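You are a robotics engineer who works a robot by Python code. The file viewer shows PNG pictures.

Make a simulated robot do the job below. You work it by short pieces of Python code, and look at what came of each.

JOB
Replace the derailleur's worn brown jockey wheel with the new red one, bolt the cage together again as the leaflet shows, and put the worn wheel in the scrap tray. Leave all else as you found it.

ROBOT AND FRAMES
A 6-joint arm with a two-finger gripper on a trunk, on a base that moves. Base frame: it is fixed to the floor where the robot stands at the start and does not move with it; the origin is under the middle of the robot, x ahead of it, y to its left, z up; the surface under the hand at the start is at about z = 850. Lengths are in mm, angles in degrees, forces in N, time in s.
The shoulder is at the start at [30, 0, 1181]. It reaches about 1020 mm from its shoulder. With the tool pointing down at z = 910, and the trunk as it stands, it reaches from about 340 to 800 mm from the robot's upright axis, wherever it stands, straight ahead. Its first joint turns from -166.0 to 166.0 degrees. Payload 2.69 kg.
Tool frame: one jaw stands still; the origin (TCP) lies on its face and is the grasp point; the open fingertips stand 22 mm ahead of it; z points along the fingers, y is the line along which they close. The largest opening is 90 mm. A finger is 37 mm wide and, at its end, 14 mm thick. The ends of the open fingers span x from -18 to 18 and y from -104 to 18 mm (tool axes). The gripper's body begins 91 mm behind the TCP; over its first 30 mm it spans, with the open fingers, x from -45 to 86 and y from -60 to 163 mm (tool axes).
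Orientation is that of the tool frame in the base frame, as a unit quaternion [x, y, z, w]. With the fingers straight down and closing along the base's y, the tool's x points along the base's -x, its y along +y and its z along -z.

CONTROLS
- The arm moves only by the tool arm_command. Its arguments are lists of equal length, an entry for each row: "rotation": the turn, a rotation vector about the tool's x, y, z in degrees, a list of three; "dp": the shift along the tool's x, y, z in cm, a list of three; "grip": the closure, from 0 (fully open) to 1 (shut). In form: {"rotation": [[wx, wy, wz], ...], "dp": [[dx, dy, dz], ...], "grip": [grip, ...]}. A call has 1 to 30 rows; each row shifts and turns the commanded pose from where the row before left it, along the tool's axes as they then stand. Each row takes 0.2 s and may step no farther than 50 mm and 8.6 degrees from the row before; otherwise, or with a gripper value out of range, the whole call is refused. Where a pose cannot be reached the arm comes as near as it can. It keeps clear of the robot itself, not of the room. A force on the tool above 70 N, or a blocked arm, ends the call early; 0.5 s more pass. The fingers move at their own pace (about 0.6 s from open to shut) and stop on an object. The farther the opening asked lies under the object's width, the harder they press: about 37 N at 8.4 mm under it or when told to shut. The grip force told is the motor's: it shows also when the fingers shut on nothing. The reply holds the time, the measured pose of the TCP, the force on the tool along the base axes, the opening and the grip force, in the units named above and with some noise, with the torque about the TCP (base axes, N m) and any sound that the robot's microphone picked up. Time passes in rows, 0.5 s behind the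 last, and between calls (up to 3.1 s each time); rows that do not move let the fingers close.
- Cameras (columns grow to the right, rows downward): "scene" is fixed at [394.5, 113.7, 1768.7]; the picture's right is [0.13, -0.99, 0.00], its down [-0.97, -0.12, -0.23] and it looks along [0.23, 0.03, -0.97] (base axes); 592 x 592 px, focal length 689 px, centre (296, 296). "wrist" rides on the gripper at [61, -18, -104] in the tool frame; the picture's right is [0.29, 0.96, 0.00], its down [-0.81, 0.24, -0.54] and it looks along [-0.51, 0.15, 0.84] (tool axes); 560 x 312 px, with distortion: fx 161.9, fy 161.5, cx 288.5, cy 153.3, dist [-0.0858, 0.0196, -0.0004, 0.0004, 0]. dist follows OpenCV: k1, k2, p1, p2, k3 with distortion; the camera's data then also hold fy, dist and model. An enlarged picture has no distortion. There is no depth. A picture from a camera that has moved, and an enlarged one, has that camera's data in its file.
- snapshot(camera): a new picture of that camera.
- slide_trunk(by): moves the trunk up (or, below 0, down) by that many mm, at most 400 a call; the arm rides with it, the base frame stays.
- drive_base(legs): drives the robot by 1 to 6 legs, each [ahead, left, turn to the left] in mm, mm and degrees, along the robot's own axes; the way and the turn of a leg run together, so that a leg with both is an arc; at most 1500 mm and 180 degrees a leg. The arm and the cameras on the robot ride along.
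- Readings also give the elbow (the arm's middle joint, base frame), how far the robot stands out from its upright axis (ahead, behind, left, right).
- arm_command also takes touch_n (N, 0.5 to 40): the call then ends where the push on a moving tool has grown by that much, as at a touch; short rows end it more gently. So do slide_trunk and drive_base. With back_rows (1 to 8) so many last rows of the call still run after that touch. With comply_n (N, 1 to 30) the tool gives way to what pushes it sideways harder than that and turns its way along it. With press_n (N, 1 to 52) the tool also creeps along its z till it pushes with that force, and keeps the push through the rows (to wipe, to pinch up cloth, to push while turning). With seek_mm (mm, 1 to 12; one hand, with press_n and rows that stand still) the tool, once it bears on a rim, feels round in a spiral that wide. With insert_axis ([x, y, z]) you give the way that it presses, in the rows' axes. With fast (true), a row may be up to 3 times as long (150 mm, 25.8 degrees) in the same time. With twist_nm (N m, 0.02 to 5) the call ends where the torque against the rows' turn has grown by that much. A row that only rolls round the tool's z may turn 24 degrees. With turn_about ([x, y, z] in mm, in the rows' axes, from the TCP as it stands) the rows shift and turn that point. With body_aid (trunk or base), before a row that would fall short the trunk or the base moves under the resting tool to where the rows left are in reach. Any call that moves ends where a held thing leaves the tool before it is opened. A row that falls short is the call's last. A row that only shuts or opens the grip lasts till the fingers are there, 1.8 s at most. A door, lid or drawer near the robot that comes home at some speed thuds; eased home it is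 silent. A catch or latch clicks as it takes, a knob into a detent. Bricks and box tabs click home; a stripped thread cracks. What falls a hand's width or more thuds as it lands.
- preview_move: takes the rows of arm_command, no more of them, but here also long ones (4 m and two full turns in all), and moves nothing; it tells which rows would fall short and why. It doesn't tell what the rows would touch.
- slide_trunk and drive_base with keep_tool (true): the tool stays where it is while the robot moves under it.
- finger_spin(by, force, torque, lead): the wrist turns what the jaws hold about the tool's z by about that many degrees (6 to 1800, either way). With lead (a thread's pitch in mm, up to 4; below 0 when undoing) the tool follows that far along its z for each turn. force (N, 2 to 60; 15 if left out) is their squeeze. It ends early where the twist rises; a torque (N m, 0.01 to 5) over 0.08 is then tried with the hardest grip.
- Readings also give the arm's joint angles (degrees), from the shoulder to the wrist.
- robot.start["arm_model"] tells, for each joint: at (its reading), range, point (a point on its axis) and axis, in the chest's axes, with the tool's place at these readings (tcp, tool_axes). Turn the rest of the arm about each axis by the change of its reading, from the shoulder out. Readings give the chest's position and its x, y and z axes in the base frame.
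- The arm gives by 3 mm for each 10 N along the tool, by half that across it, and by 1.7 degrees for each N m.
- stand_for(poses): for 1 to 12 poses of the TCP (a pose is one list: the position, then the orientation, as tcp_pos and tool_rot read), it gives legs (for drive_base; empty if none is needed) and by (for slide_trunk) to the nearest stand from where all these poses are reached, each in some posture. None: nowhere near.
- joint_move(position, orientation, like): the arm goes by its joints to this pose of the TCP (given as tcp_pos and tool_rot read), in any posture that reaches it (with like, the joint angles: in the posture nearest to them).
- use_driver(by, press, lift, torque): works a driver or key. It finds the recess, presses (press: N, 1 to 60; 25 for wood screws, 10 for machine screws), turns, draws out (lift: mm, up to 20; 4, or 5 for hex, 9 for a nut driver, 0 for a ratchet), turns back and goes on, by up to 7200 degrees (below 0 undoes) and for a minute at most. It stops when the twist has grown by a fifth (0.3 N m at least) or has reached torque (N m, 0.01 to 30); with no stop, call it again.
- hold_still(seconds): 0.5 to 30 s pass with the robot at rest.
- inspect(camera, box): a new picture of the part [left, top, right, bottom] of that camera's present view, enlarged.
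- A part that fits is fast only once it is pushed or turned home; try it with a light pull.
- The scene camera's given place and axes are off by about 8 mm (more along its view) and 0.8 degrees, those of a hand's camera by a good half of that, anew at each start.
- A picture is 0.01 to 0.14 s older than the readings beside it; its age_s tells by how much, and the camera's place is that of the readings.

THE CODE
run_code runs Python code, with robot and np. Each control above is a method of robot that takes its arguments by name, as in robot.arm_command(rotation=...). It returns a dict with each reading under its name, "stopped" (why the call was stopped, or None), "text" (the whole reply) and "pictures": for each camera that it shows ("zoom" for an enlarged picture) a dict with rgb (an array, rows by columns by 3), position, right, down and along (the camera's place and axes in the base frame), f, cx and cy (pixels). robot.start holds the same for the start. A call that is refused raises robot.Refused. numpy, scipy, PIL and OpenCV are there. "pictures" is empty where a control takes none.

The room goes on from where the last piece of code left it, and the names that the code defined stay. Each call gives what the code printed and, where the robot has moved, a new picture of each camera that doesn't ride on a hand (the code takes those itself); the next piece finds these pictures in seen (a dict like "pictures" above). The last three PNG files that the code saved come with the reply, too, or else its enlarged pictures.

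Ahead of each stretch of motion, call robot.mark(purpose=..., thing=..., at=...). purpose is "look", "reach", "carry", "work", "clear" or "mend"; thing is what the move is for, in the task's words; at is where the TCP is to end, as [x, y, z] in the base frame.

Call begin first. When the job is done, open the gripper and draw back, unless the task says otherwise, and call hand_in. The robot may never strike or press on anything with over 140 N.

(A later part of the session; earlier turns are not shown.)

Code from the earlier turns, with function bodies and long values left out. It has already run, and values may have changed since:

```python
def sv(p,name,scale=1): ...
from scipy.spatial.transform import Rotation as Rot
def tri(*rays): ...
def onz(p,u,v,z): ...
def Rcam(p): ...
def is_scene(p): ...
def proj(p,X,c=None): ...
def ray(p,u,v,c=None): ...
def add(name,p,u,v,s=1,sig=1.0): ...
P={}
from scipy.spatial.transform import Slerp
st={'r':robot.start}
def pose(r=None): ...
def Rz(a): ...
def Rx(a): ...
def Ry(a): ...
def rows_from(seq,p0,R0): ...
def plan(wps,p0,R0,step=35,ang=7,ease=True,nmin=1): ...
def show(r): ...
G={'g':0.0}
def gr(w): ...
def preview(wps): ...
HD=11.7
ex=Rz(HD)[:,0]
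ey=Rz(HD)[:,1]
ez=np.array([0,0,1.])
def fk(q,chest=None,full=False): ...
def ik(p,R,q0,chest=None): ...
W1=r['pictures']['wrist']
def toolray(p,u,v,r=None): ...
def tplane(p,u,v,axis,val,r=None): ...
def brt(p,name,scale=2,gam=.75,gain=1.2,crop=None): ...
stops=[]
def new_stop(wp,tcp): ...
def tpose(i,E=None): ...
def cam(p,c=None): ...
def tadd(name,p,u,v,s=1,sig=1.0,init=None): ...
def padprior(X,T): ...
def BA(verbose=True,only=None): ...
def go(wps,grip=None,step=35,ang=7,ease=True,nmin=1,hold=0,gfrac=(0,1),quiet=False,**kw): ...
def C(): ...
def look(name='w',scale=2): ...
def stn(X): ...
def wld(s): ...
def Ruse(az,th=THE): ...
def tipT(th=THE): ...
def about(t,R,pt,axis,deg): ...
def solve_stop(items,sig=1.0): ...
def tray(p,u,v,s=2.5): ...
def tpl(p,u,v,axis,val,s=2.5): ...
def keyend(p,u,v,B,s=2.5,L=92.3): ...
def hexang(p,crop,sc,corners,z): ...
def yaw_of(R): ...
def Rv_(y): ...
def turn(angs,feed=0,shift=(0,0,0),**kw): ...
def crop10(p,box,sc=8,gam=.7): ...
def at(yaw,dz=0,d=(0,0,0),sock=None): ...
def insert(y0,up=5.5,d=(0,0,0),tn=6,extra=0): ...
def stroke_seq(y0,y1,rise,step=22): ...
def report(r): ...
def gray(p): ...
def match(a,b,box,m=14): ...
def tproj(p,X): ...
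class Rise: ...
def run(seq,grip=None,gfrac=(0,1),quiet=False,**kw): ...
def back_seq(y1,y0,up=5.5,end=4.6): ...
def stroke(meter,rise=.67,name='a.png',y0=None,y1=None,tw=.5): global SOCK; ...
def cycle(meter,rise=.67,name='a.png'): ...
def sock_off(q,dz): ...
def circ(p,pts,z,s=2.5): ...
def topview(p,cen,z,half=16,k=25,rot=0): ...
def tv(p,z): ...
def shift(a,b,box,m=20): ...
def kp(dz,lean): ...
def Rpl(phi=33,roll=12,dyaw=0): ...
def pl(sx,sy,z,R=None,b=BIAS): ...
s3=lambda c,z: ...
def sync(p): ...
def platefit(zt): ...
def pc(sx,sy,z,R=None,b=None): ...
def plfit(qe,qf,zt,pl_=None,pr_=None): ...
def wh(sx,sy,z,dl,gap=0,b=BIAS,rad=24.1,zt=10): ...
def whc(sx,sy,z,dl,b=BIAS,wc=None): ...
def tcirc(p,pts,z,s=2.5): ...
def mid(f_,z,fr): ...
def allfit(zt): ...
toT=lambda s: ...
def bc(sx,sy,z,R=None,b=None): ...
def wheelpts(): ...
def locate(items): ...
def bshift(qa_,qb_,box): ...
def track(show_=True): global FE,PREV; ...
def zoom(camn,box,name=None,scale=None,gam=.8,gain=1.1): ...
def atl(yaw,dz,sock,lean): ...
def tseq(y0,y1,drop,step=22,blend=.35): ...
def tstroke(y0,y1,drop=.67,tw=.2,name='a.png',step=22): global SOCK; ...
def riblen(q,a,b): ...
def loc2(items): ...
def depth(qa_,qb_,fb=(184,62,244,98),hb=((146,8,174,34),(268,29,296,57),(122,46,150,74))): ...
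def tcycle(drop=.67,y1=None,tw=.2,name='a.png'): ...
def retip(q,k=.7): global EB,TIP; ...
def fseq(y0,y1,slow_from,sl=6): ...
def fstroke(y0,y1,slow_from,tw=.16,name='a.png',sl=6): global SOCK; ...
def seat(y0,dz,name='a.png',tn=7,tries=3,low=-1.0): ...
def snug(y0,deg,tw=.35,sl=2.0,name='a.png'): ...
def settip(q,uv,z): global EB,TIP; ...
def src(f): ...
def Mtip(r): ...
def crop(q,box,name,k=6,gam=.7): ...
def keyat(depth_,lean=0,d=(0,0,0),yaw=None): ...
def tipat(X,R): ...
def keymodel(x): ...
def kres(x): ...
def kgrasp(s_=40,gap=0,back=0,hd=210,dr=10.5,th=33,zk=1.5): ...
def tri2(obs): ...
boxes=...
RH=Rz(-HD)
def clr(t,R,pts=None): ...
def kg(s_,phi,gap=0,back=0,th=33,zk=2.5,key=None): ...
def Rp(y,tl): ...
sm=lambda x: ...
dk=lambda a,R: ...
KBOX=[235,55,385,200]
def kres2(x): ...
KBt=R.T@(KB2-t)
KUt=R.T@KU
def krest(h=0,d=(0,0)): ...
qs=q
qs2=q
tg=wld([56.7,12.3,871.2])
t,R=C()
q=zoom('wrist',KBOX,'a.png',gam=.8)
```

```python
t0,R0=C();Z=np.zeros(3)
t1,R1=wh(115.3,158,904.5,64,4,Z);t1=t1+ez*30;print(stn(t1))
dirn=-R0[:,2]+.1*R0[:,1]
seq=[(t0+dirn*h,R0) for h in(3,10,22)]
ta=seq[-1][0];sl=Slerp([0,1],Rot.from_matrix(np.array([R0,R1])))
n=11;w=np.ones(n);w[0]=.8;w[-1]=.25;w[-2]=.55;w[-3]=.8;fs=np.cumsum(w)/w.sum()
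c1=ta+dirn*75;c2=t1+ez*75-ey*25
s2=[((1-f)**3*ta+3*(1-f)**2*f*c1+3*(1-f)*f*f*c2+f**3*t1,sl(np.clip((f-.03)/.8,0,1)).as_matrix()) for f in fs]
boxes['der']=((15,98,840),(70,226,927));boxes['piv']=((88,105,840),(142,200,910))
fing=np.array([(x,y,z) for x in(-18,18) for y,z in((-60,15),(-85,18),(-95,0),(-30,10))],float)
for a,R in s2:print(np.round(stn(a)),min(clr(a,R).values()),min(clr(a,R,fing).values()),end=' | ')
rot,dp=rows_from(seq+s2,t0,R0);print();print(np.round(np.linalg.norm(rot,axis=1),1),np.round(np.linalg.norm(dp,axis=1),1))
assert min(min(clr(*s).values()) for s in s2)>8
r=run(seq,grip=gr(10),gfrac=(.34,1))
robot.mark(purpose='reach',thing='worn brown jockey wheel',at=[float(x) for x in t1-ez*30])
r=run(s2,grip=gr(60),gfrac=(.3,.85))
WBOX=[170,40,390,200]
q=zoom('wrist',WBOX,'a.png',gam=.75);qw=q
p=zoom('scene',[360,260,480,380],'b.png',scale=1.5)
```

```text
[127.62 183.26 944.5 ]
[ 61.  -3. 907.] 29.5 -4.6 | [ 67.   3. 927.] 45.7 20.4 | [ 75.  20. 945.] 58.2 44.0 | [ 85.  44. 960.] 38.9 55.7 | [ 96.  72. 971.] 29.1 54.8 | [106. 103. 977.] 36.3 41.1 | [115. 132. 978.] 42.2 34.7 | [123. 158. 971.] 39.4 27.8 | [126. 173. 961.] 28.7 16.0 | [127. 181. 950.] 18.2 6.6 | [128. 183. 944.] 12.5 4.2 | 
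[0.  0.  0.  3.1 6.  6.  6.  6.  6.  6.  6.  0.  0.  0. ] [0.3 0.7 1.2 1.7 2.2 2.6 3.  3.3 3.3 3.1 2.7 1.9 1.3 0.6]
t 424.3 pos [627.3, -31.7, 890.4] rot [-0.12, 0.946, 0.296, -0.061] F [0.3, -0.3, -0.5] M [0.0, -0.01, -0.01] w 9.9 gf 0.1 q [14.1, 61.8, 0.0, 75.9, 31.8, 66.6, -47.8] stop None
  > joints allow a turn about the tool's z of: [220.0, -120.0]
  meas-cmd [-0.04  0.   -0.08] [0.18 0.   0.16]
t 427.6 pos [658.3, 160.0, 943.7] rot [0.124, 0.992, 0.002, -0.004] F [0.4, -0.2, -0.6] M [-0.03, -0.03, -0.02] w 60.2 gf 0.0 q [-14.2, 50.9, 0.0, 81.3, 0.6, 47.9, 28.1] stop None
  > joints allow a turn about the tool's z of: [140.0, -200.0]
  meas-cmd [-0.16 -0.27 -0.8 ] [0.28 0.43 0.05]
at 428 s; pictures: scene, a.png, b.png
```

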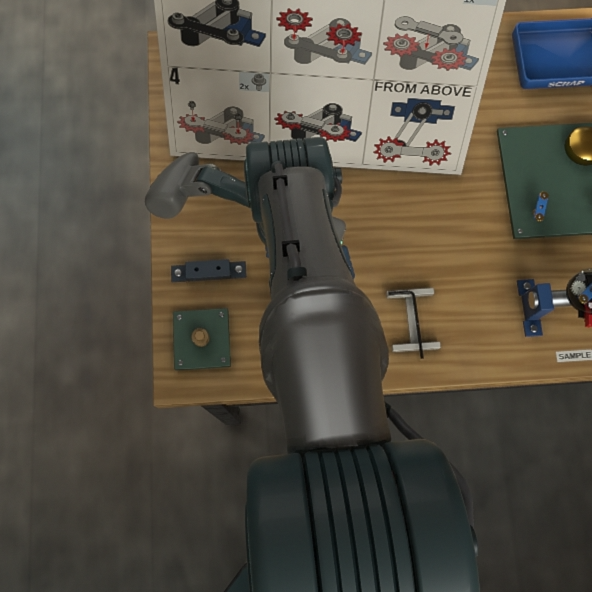

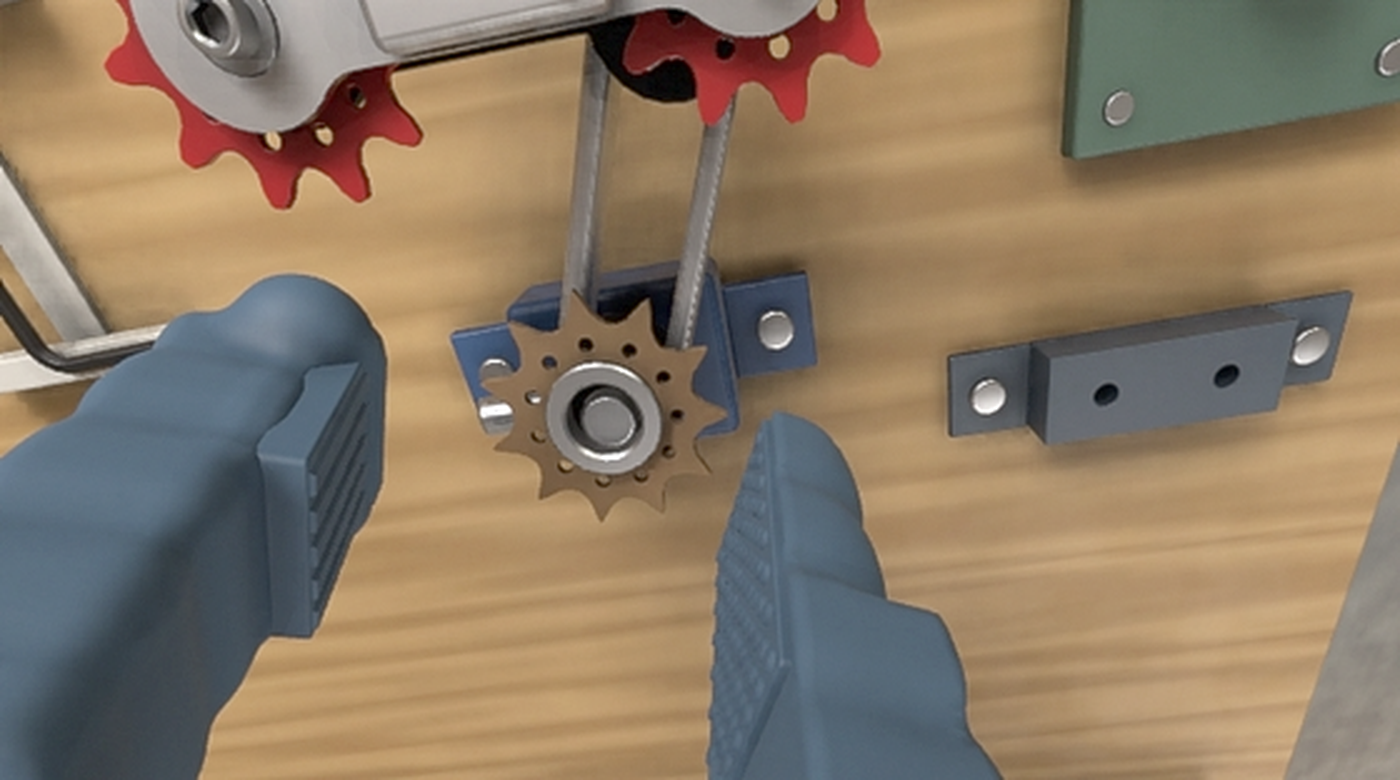

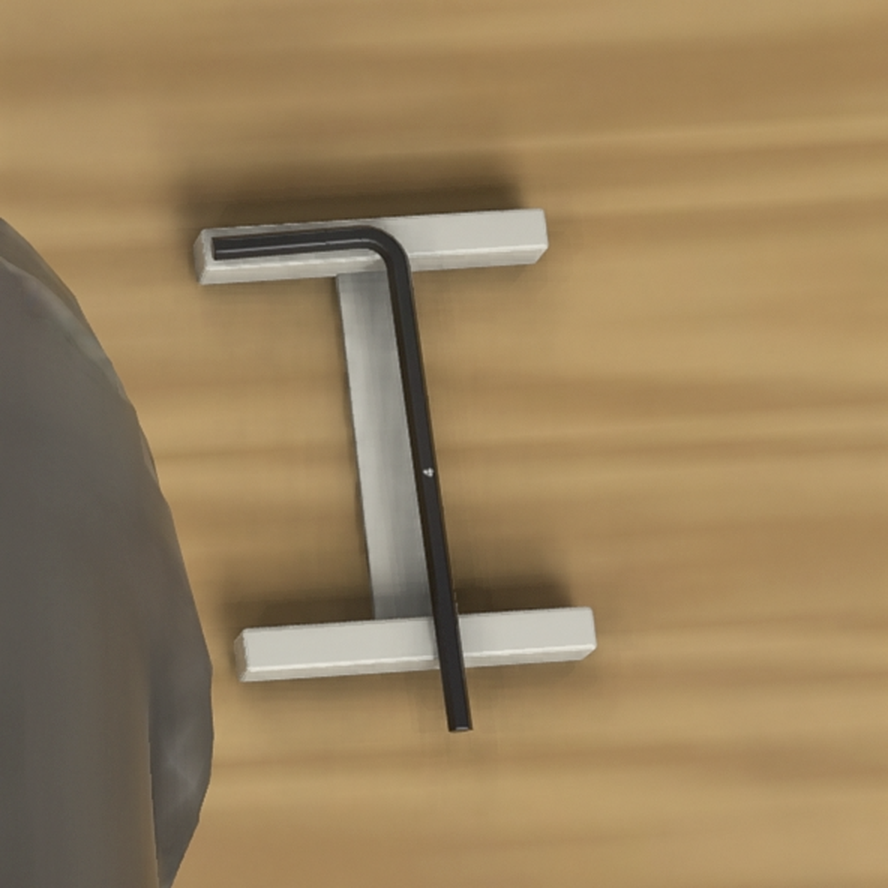

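```python
solve_stop([('hole R',qw,1106,394,2.5),('hole L',qw,1227,375,2.5),('holder rivet R',qw,988,397,2.5),('green rivet3',qw,1119,108,2.5)])
t,R=tpose(qw['stop']);print('true-cmd',t-C()[0]);st['cmd']=(t.copy(),R.copy());BIAS=pose()[0]-t
T=[(574,288),(648,296),(705,345),(727,413),(712,475),(664,514),(602,521),(540,499),(494,449),(482,383),(507,322)]
for z in(903,904.5,906):
    c=circ(qw,T,z);print(z,stn(np.r_[c[:2],z]),c[2:])
X=np.array([onz(qw,u/2.5,v/2.5,904.5) for u,v in T]);c=circ(qw,T,904.5)
print(np.round(np.sort(np.degrees(np.arctan2(X[:,1]-c[1],X[:,0]-c[0]))-HD),1))
Xt=(X-t)@R;print(np.round(Xt,1))
print(stn(onz(qw,483/2.5,415/2.5,893)))
```

```text
stop 177 e [ 0.51  0.19  0.3   0.01 -0.01 -0.02] res [ 0.1  0.3 -0.   0.3  0.1  0.1  0.  -0.1]
true-cmd [-1.78 -1.37 -1.29]
903 [114.52 157.59 903.  ] [25.71  0.24]
904.5 [113.98 157.97 904.5 ] [25.44  0.24]
906 [113.43 158.34 906.  ] [25.18  0.24]
[-181.6 -147.4 -115.3  -82.3  -49.6  -17.2   14.9   47.9   81.4  115.3  147.1]
[[ 22.7 -37.6  38.7]
 [ 25.2 -24.   38.8]
 [ 19.3 -11.3  38.8]
 [  7.   -3.3  38.8]
 [ -7.6  -2.5  38.6]
 [-19.9 -10.2  38.5]
 [-25.6 -23.2  38.4]
 [-23.9 -37.3  38.4]
 [-14.7 -48.3  38.4]
 [ -0.8 -52.2  38.5]
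 [ 12.8 -48.8  38.6]]
[113.56 128.2  893.  ]
at 428 s; pictures: none, as the robot has not moved
```

```python
def bw(gap,h=0):
    t,R=wh(113.9,158,904.7,64.6,gap,Z,24.2,11);return (t+ez*h,R)
r=run([bw(3,20),bw(3,10),bw(2.6,3),bw(1.4,0),bw(.6,0)],grip=gr(56),touch_n=5)
if not r['stopped']:
    r=run([bw(.6)]*3,grip=gr(40),gfrac=(0,.67))
q=zoom('wrist',WBOX,'a.png',gam=.75);qw2=q
```

```text
t 429.9 pos [656.4, 158.0, 916.6] rot [0.12, 0.993, -0.002, 0.001] F [0.3, -0.4, 0.7] M [0.01, 0.01, -0.01] w 55.9 gf 0.0 q [-14.3, 53.2, 0.0, 81.5, -0.5, 45.2, 28.4] stop None
  > joints allow a turn about the tool's z of: [140.0, -200.0]
  meas-cmd [0.37 1.15 0.9 ] [-0.24 -0.09 -0.08]
t 430.8 pos [656.6, 157.8, 916.5] rot [0.12, 0.993, -0.003, 0.003] F [0.7, -0.9, -1.5] M [0.0, 0.03, 0.03] w 47.8 gf 33.7 q [-14.4, 53.1, 0.0, 81.8, -0.7, 44.7, 28.6] stop None
  > mean force: [-0.01, -0.87, 0.11] | joints allow a turn about the tool's z of: [140.0, -200.0]
  meas-cmd [0.57 0.95 0.8 ] [-0.38 -0.3  -0.08]
at 431 s; pictures: scene, a.png
```

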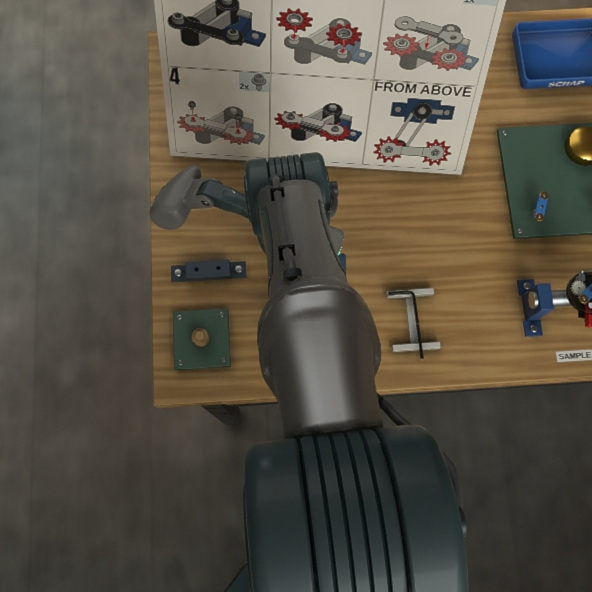

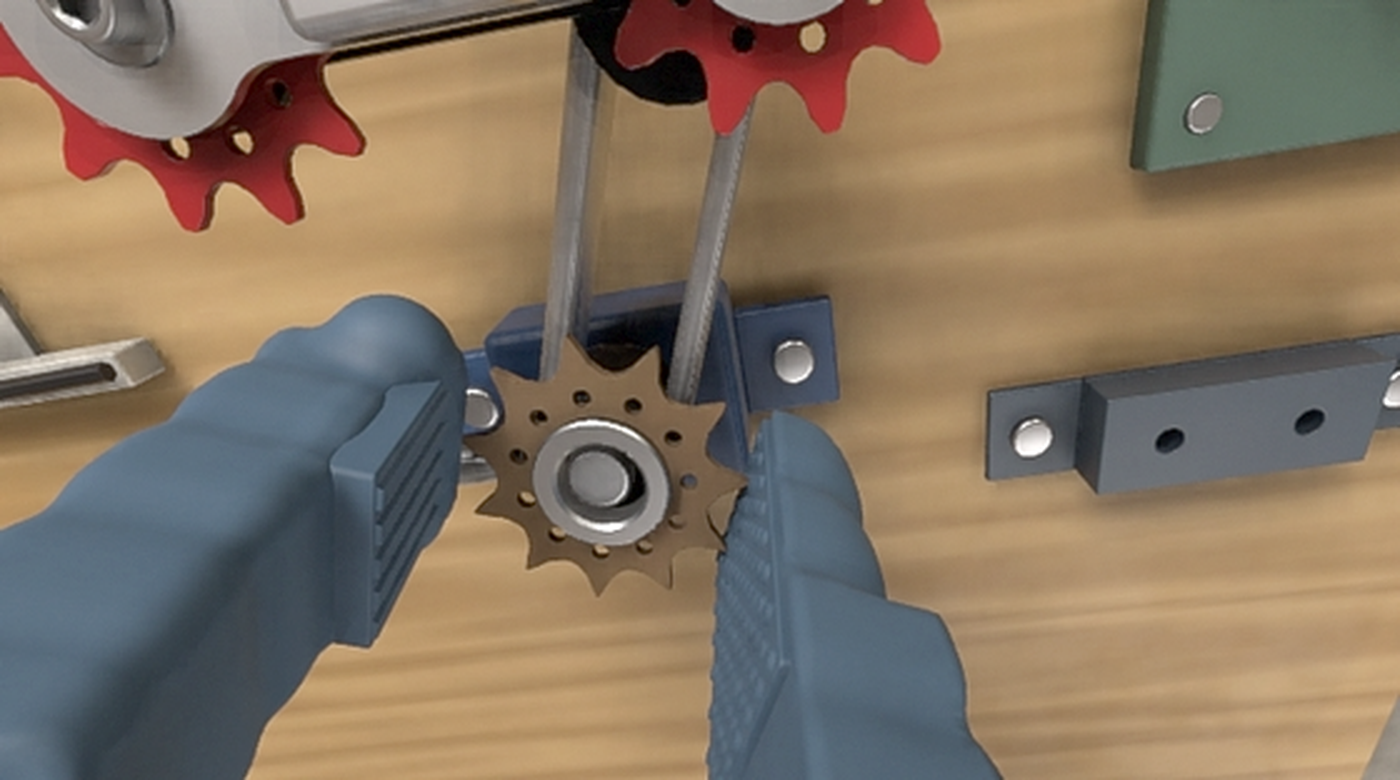

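```python
brt(W1,'a.png',2.5,.8)
p=zoom('scene',[440,0,592,260],'b.png',scale=1.5);ptray=p
w0=robot.start['pictures']['wrist'];brt(w0,'c.png',2.5,.8)
print(W1['rgb'].shape,p['rgb'].shape)
```

```text
(312, 560, 3) (592, 592, 3)
at 431 s; pictures: a.png, b.png, c.png
```

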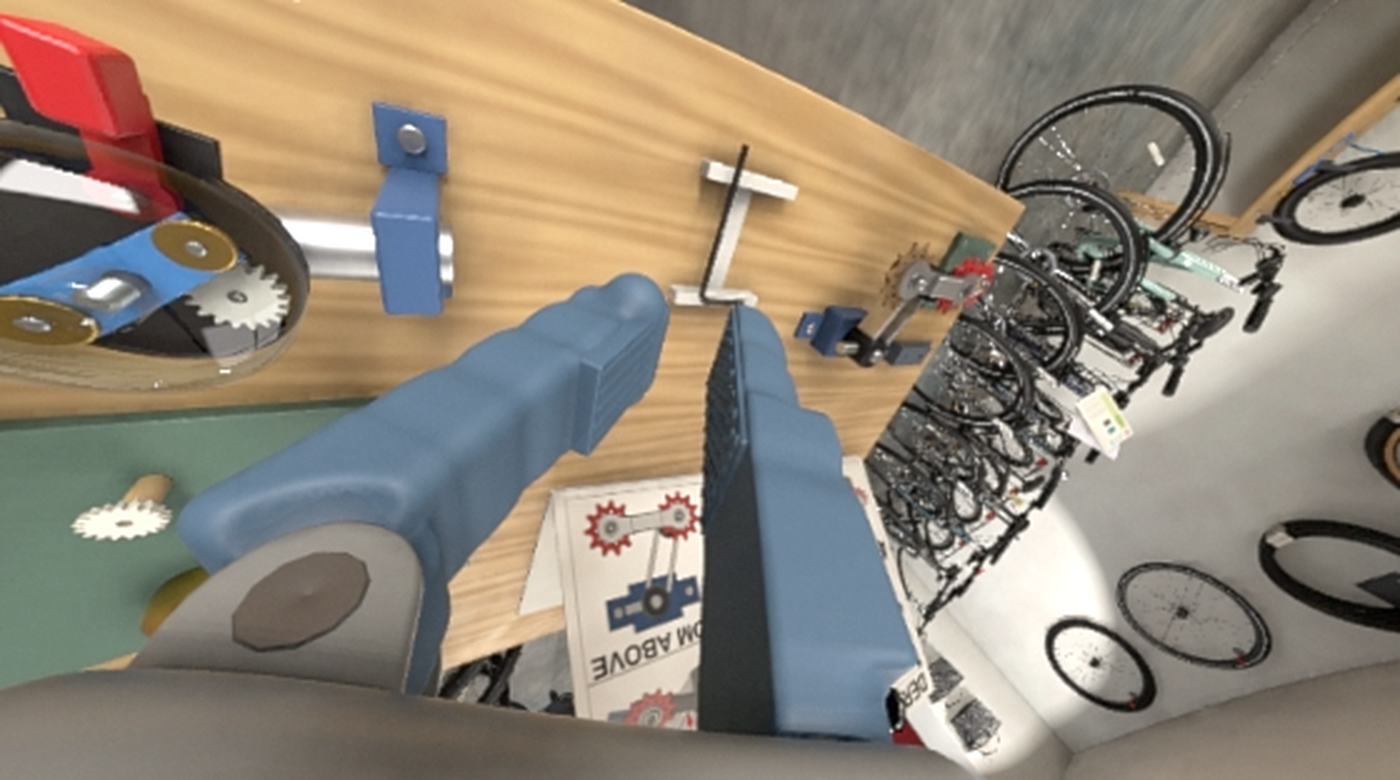

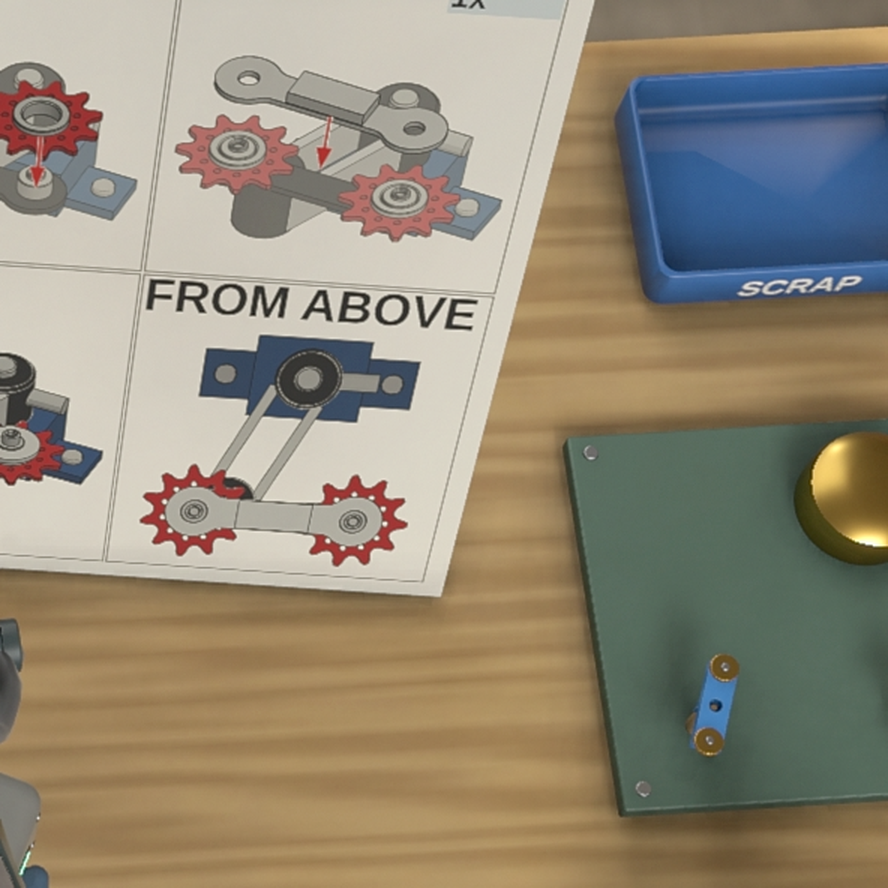

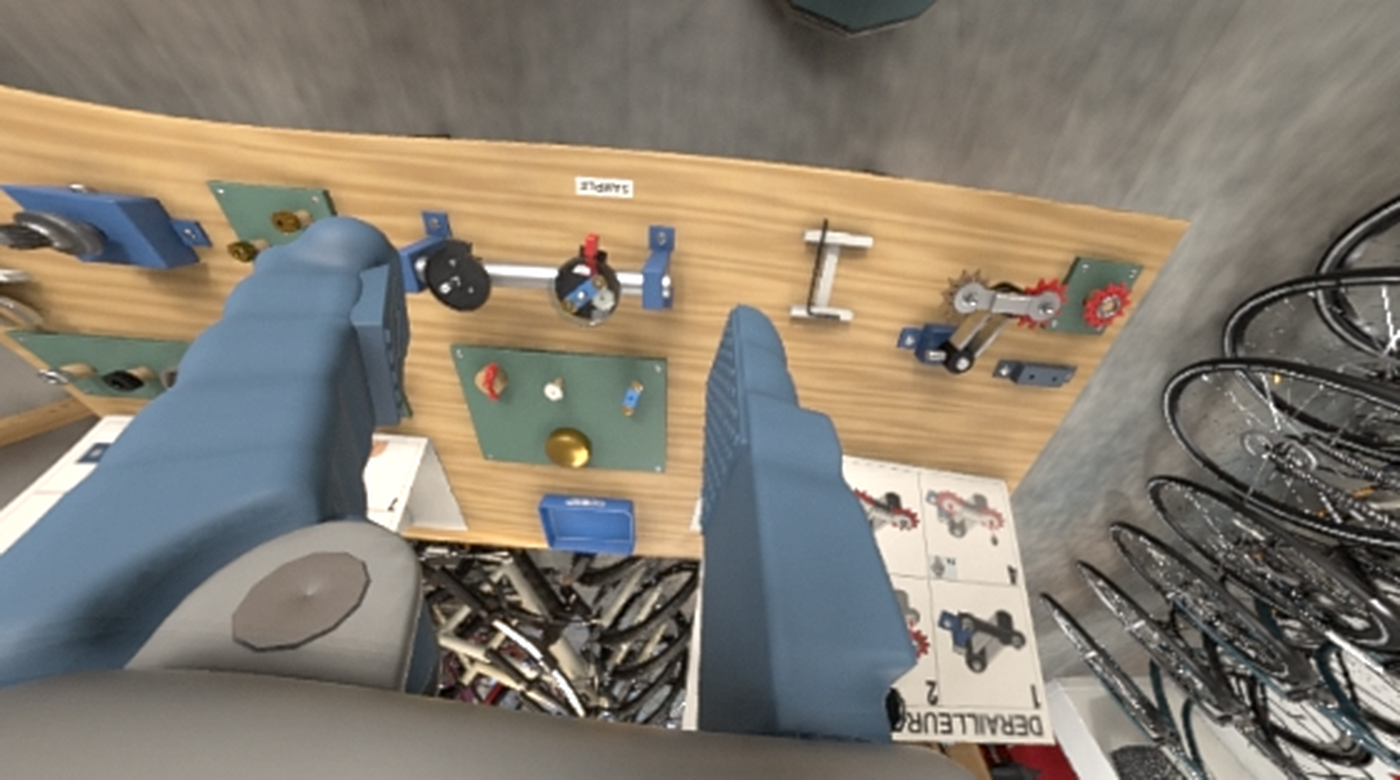

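```python
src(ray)
w0=dict(w0);w0['stop']=0
def und(p,u,v):
    import cv2
    K=np.array([[p['f'],0,p['cx']],[0,p.get('fy',p['f']),p['cy']],[0,0,1]]);x=cv2.undistortPoints(np.array([[[u,v]]],float),K,np.array(p['dist'],float))[0,0]
    o,R=cam(p);d=R@np.r_[x,1];return o,d/np.linalg.norm(d)
def oz(r_,z):o,d=r_;return o+d*(z-o[2])/d[2]
for nm,(u,v),z in [('tray near R',(541,503),878),('tray near L',(633,507),878),('tray far R',(553,553),878),('tray far L',(635,556),878),('tray base near R',(545,494),850),('tray base near L',(632,499),850),('leaf2 front',(428,438),850),('leaf2 back',(467,529),850),('leaf1 back R',(692,529),850),('leaf1 top R',(686,730),1060),('plate far L',(667,472),859),('plate far R',(487,459),859),('leg',(432,136),100),('leg2',(865,173),100)]:
    print(nm,np.round(stn(oz(und(w0,u/2.5,v/2.5),z))))
def sray(p,u,v,s=1.5):
    d=np.array(p['along'])+np.array(p['right'])*(u/s-p['cx'])/p['f']+np.array(p['down'])*(v/s-p['cy'])/p['f'];return np.array(p['position'],float),d
for nm,(u,v),z in [('near L rim',(660,272),878),('far L rim',(630,76),878),('near L base',(648,303),850),('SCRAP mid',(800,287),864),('leaf R',(441,596),850),('plate far L',(566,438),859)]:
    print(nm,np.round(stn(oz(sray(ptray,u,v),z))))
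print(st['r']['robot x, y, heading'],st['r']['stands out'])
```

```text
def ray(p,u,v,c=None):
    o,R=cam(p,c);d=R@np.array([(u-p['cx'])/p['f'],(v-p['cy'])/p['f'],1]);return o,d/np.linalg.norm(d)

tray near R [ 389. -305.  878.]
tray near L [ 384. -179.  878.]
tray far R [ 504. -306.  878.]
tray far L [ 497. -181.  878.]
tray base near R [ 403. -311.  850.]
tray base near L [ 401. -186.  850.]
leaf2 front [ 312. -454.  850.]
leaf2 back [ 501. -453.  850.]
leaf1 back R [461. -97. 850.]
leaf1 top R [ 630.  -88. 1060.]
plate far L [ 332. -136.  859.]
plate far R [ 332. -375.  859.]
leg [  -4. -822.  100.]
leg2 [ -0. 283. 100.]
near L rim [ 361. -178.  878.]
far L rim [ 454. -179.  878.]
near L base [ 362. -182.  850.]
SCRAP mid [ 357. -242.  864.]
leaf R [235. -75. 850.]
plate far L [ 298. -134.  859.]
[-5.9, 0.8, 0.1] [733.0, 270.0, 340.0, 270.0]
at 431 s; pictures: none, as the robot has not moved
```

```python
t0,R0=C();y0=yaw_of(R0);YT=-166
t1=np.array([672,-48,1010.]);print(stn(t1))
seq=[(t0+ez*h,R0) for h in(3,10,24)]
ta=seq[-1][0];c1=ta+ez*70;c2=t1+np.array([0,70,5.])
n=15;w=np.ones(n);w[0]=.7;w[-1]=.25;w[-2]=.55;w[-3]=.8;fs=np.cumsum(w)/w.sum()
s2=[((1-f)**3*ta+3*(1-f)**2*f*c1+3*(1-f)*f*f*c2+f**3*t1,Rv_(y0+(YT-y0)*(.5*sm(f)+.5*f)*(1 if f>.1 else .5))) for f in fs]
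rot,dp=rows_from(seq+s2,t0,R0);print(np.round(np.linalg.norm(rot,axis=1),1),np.round(np.linalg.norm(dp,axis=1),1))
print([min(min(clr(a,R).values()),min(clr(a,R,fing).values())) for a,R in s2])
pv=robot.preview_move(rotation=rot,dp=dp,grip=[G['g']]*len(rot));print(pv['text'])
Rt=Rv_(YT);qt=Rot.from_matrix(Rt).as_quat().tolist()
print(robot.stand_for(poses=[[*map(float,wld([430,-275,z])),*qt] for z in(1010,875)])['text'])
if 'every row is in reach' in pv['text']:
    robot.mark(purpose='carry',thing='worn brown jockey wheel (to the scrap tray)',at=[float(x) for x in wld([428,-275,876])])
    r=run(seq+s2,fast=True)
    wv=robot.snapshot(camera='wrist')['pictures']['wrist'];brt(wv,'a.png',2.5,.8)
    p=zoom('scene',[240,240,380,380],'b.png',scale=1.5)
```

```text
[  98.64  -23.43 1010.  ]
[ 0.   0.   0.   2.3 10.8 10.5 12.  13.1 13.9 14.3 14.2 13.8 13.  11.9 10.3  6.8  3.9  1.5] [0.3 0.7 1.4 1.1 1.4 1.4 1.5 1.7 1.8 1.9 2.  2.1 2.1 2.  1.9 1.4 0.9 0.4]
[5.2, 18.5, 29.8, 39.3, 47.1, 53.3, 58.2, 61.8, 64.2, 65.7, 66.6, 68.3, 71.0, 73.8, 75.3]
every row is in reach
legs: [[450.0, -150.0, 0.0]]
by: 200.0
t 434.9 pos [672.6, -47.6, 1012.2] rot [0.992, 0.126, 0.001, 0.002] F [-0.3, 0.2, -0.5] M [-0.01, -0.01, 0.02] w 47.8 gf 33.4 q [4.1, 44.8, 0.0, 81.3, -0.2, 53.6, 161.5] stop None
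  > joints allow a turn about the tool's z of: [10.0, -330.0]
  meas-cmd [0.6 0.4 2.2] [-0.21 -0.14  0.48]
at 435 s; pictures: scene, a.png, b.png
```

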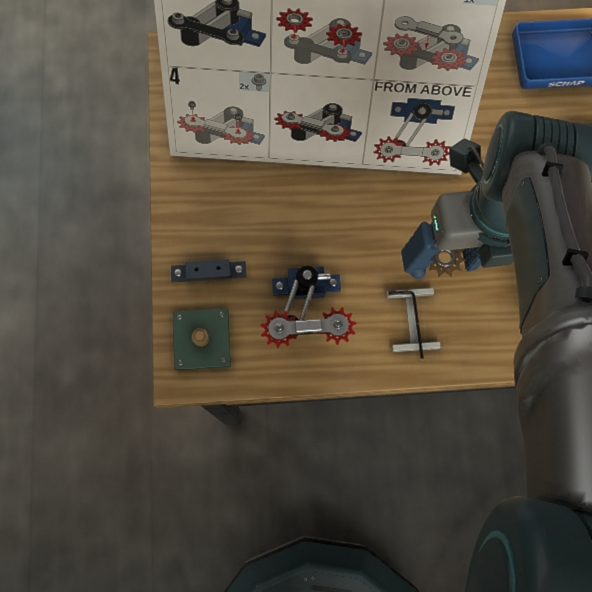

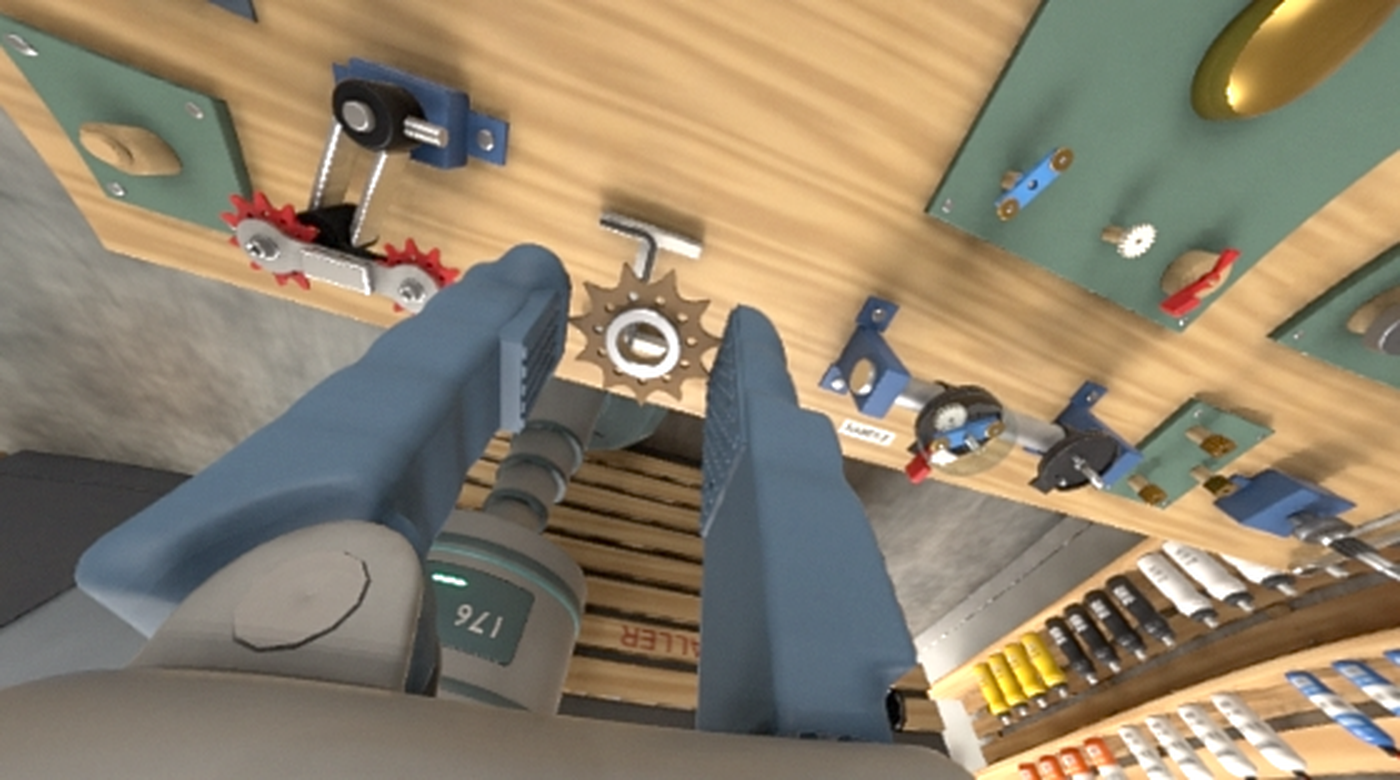

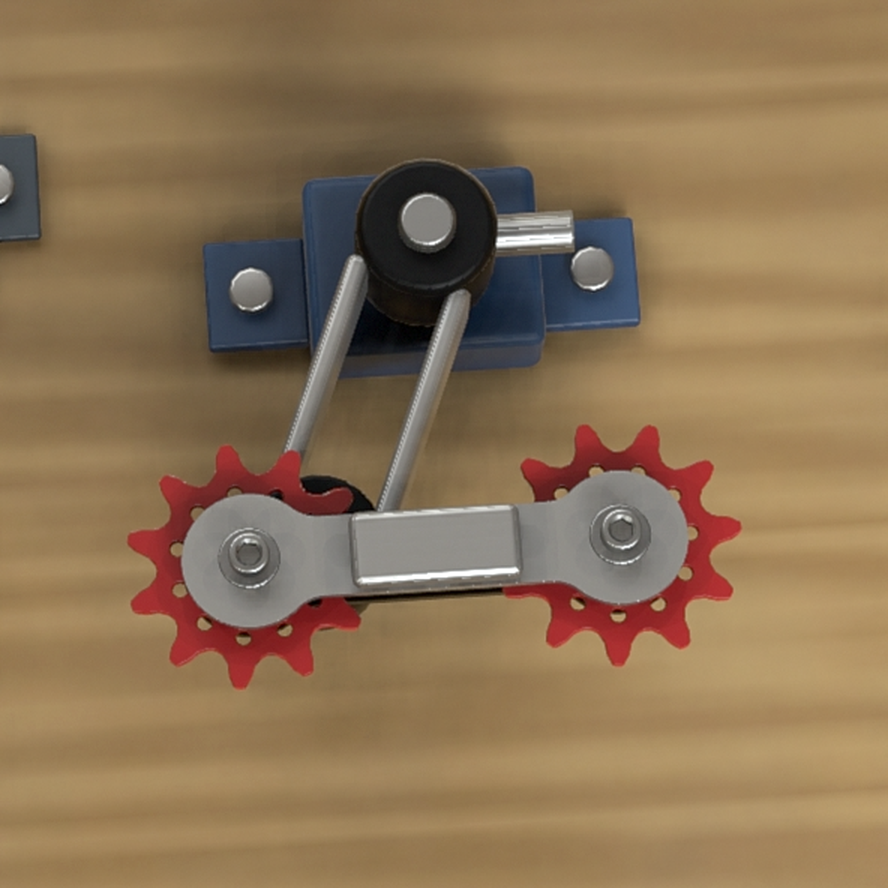

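```python
for rad in(740,760,780,800):
    print(rad,end=': ')
    preview([(np.array([rad-6,-45,990.]),Rt),(np.array([rad-6,-45,930.]),Rt),(np.array([rad-6,-45,872.]),Rt)])
wv=dict(wv);new_stop(wv,pose());wv['stop']=len(stops)-1
# bell plate near corners from two wrist views
for nm,a,b in[('plate near L',(666,358),(927,212)),('plate near R',(452,345),(1181,332))]:
    X,res=tri(und(w0,a[0]/2.5,a[1]/2.5),und(wv,b[0]/2.5,b[1]/2.5));print(nm,stn(X),res,stn(oz(und(w0,a[0]/2.5,a[1]/2.5),858.5)))
for nm,a,b in[('lever',(490,380),(1203,283)),('gear',(554,390),(1137,240)),('bell',(568,448),(1300,40))]:
    X,res=tri(und(w0,a[0]/2.5,a[1]/2.5),und(wv,b[0]/2.5,b[1]/2.5));print(nm,stn(X),res)
print('scene plate near L',stn(oz(sray(ptray,620,812),858.5)))
```

```text
740: every row is in reach
760: every row is in reach
780: every row is in reach
800: every row is in reach
plate near L [ 163.96 -139.9   852.41] [0.46283473463882485, 0.46283473463891633] [ 160.13 -138.92  858.5 ]
plate near R [ 163.5  -375.65  858.81] [1.0257842766378387, 1.0257842766379814] [ 162.68 -374.91  858.5 ]
lever [ 194.54 -331.23  875.85] [0.8939496548389908, 0.8939496548391178]
gear [ 198.26 -258.64  880.13] [0.4941233973362799, 0.49412339733640437]
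bell [ 294.86 -259.34  868.44] [1.6999810169150935, 1.6999810169151586]
scene plate near L [ 132.3  -132.19  858.5 ]
at 435 s; pictures: scene
```

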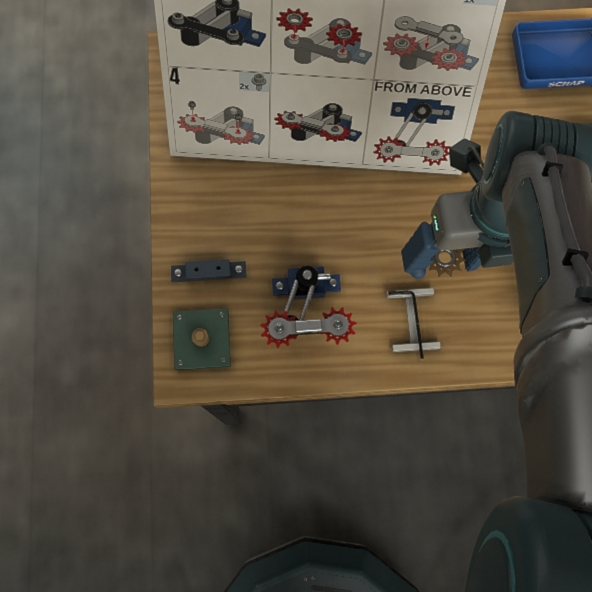

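```python
robot.mark(purpose='carry',thing='worn brown jockey wheel (to the scrap tray)',at=[float(x) for x in wld([443,-277,876])])
b0=np.array(st['r']['robot x, y, heading']);p0,Rp0=pose()
r=robot.drive_base(legs=[[287,-172,0]]);st['r']=r;show(r);print(r['robot x, y, heading'],r['stopped'])
st['cmd']=pose();BIAS=np.zeros(3);print(stn(pose()[0]))
wv2=dict(robot.snapshot(camera='wrist')['pictures']['wrist']);new_stop(wv2,pose());wv2['stop']=len(stops)-1;brt(wv2,'a.png',2.5,.8)
```

```text
t 437.4 pos [960.7, -215.1, 1013.0] rot [0.992, 0.124, 0.0, 0.001] F [0.4, 0.5, -0.1] M [-0.02, 0.01, -0.01] w 47.8 gf 34.0 q [4.1, 44.8, 0.0, 81.2, -0.2, 53.8, 162.0] stop None
[286.4, -172.2, 0.4] None
[ 347.45 -245.61 1013.  ]
at 437 s; pictures: scene, a.png
```

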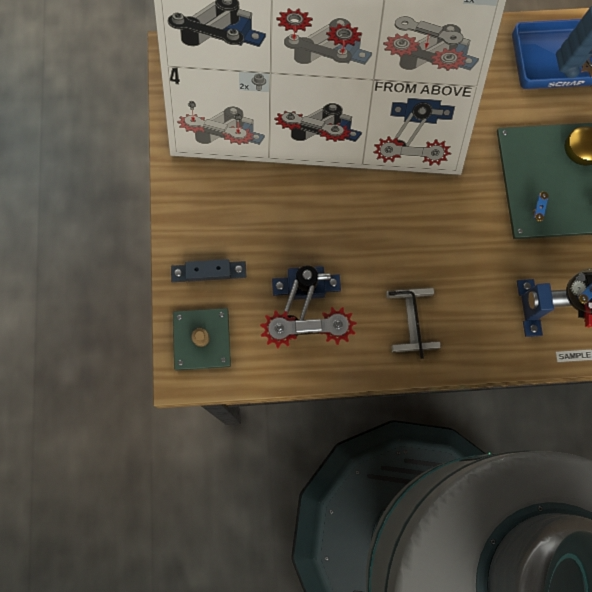

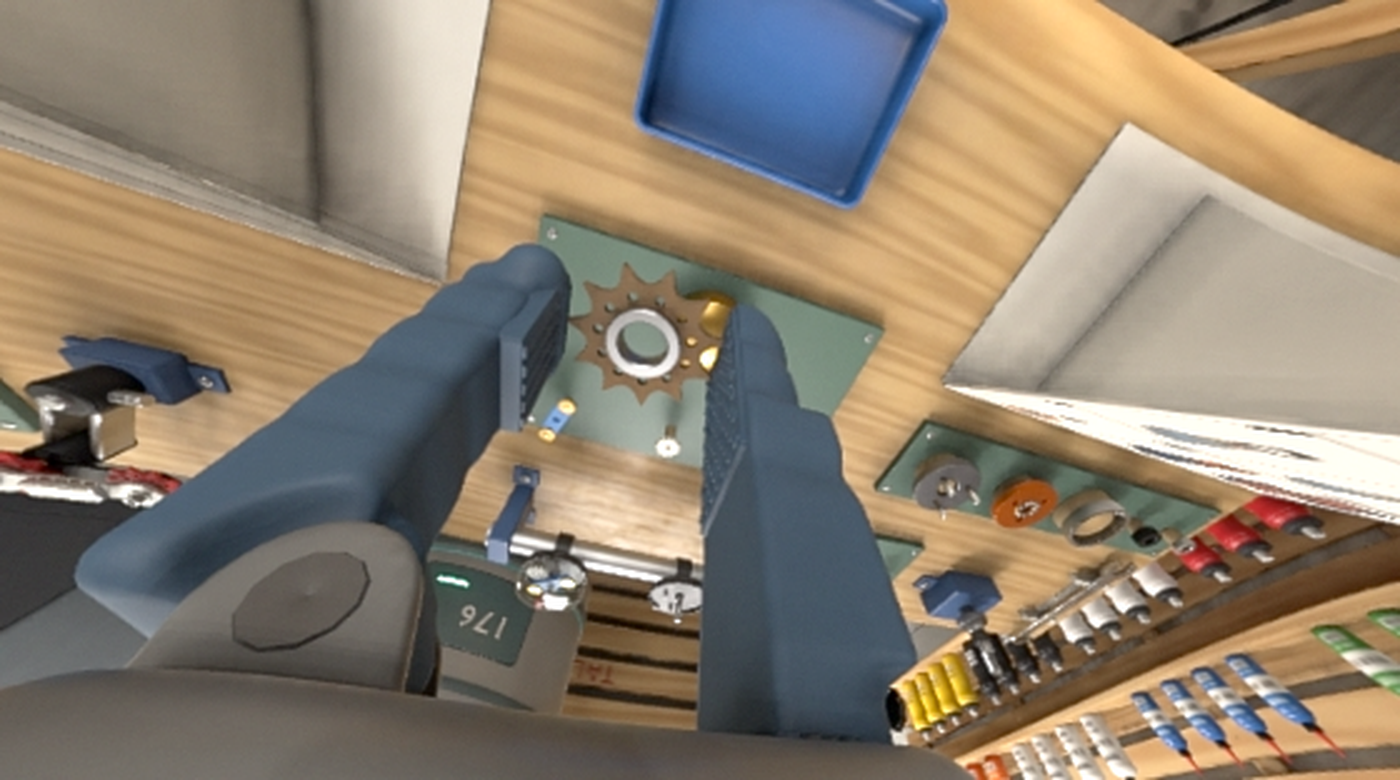

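```python
U=lambda p,u,v:und(p,u/2.5,v/2.5)
for nm,(u,v),z in[('plate far L',(543,215),858.5),('plate far R',(885,329),858.5),('leaf2 front',(944,385),850),('leaf2 back',(1129,123),850),('leaf2 inner',(1040,388),850),('leaf1 front',(446,282),850),('leaf1 edge',(492,0),850),('rim near L',(633,127),875),('rim near R',(855,211),875),('rim far R',(950,8),875),('rim L',(658,0),875),('floor near L',(648,118),853),('floor near R',(842,193),853),('floor far R',(918,22),853)]:
    print(nm,np.round(stn(oz(U(wv2,u,v),z))))
for nm,a,b in[('rim near L',(634,507),(636,125)),('rim near R',(540,503),(853,208)),('rim far R',(552,553),(948,10)),('plate far L',(667,472),(543,215)),('plate far R',(487,459),(885,329))]:
    X,res=tri(U(w0,*a),U(wv2,*b));print(nm,stn(X),np.round(res,1))
q=zoom('wrist',[235,0,395,100],'a.png',gam=.8);qt1=q
```

```text
plate far L [ 334. -139.  858.]
plate far R [ 335. -376.  858.]
leaf2 front [ 305. -454.  850.]
leaf2 back [ 499. -451.  850.]
leaf2 inner [ 330. -536.  850.]
leaf1 front [266. -75. 850.]
leaf1 edge [431. -97. 850.]
rim near L [ 398. -184.  875.]
rim near R [ 398. -311.  875.]
rim far R [ 495. -310.  875.]
rim L [ 452. -182.  875.]
floor near L [ 404. -187.  853.]
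floor near R [ 404. -307.  853.]
floor far R [ 492. -306.  853.]
rim near L [ 399.13 -181.91  864.73] [1.5 1.5]
rim near R [ 399.14 -311.07  870.04] [0.3 0.3]
rim far R [ 490.2  -304.15  887.39] [1.5 1.5]
plate far L [ 334.07 -137.11  856.57] [1.4 1.4]
plate far R [ 334.28 -376.28  857.3 ] [0.3 0.3]
at 437 s; pictures: a.png
```

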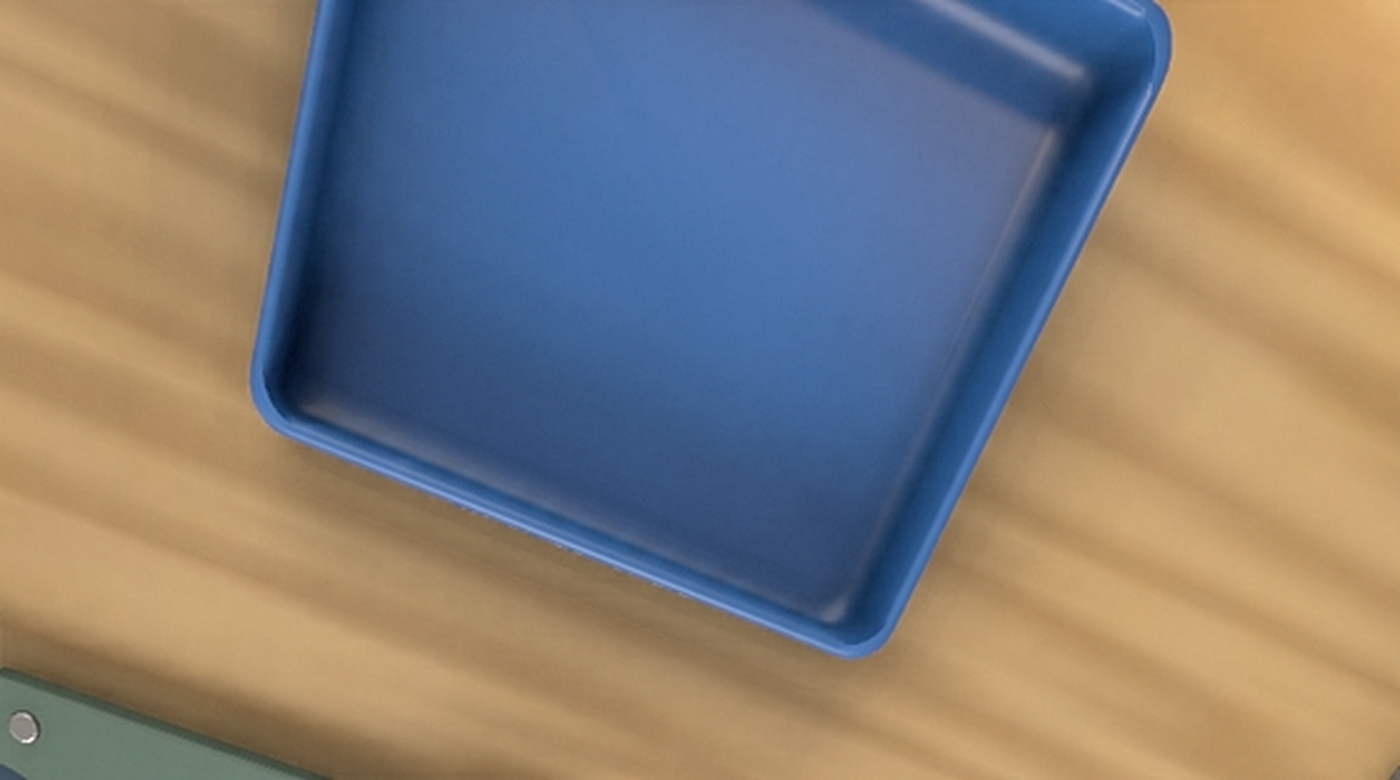

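```python
Rd=Rv_(-167)@Rx(4)
if (RH@Rd[:,2])[1]>0:Rd=Rv_(-167)@Rx(-4)
print(RH@Rd[:,2],RH@Rd[:,1])
td=wld([445,-274,876.]);t1=td+ez*28
print('head',stn(td+Rd@[0,163,-91]),'finger',stn(td+Rd@[0,-80,0]))
t0,R0=C();sl=Slerp([0,1],Rot.from_matrix(np.array([R0,Rd])))
n=8;w=np.ones(n);w[0]=.5;w[-1]=.25;w[-2]=.6;fs=np.cumsum(w)/w.sum()
c1=t0+ex*55;c2=t1+ez*70+ey*6
seq=[((1-f)**3*t0+3*(1-f)**2*f*c1+3*(1-f)*f*f*c2+f**3*t1,sl(min(1,f*1.5)).as_matrix()) for f in fs]
rot,dp=rows_from(seq+[(td,Rd)],t0,R0);pv=robot.preview_move(rotation=rot,dp=dp,grip=[G['g']]*len(rot));print(pv['text'])
if 'every row is in reach' in pv['text']:
    robot.mark(purpose='carry',thing='worn brown jockey wheel (to the scrap tray)',at=[float(x) for x in td])
    r=run(seq)
    wv3=dict(robot.snapshot(camera='wrist')['pictures']['wrist']);new_stop(wv3,pose());wv3['stop']=len(stops)-1;brt(wv3,'a.png',2.5,.8)
```

```text
[ 0.   -0.07 -1.  ] [ 0.02 -1.    0.07]
head [ 448.55 -430.21  978.15] finger [ 443.19 -194.22  870.42]
every row is in reach
t 440.1 pos [1061.8, -222.9, 903.2] rot [0.993, 0.112, 0.003, 0.035] F [-0.4, -0.3, 0.5] M [0.0, 0.03, -0.02] w 47.8 gf 33.9 q [3.0, 68.2, 0.0, 51.4, -4.5, 59.3, 166.7] stop None
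  > joints allow a turn about the tool's z of: [0.0, -340.0]
  meas-cmd [-0.18  0.22 -0.8 ] [-0.05  0.1  -0.13]
at 440 s; pictures: scene, a.png
```

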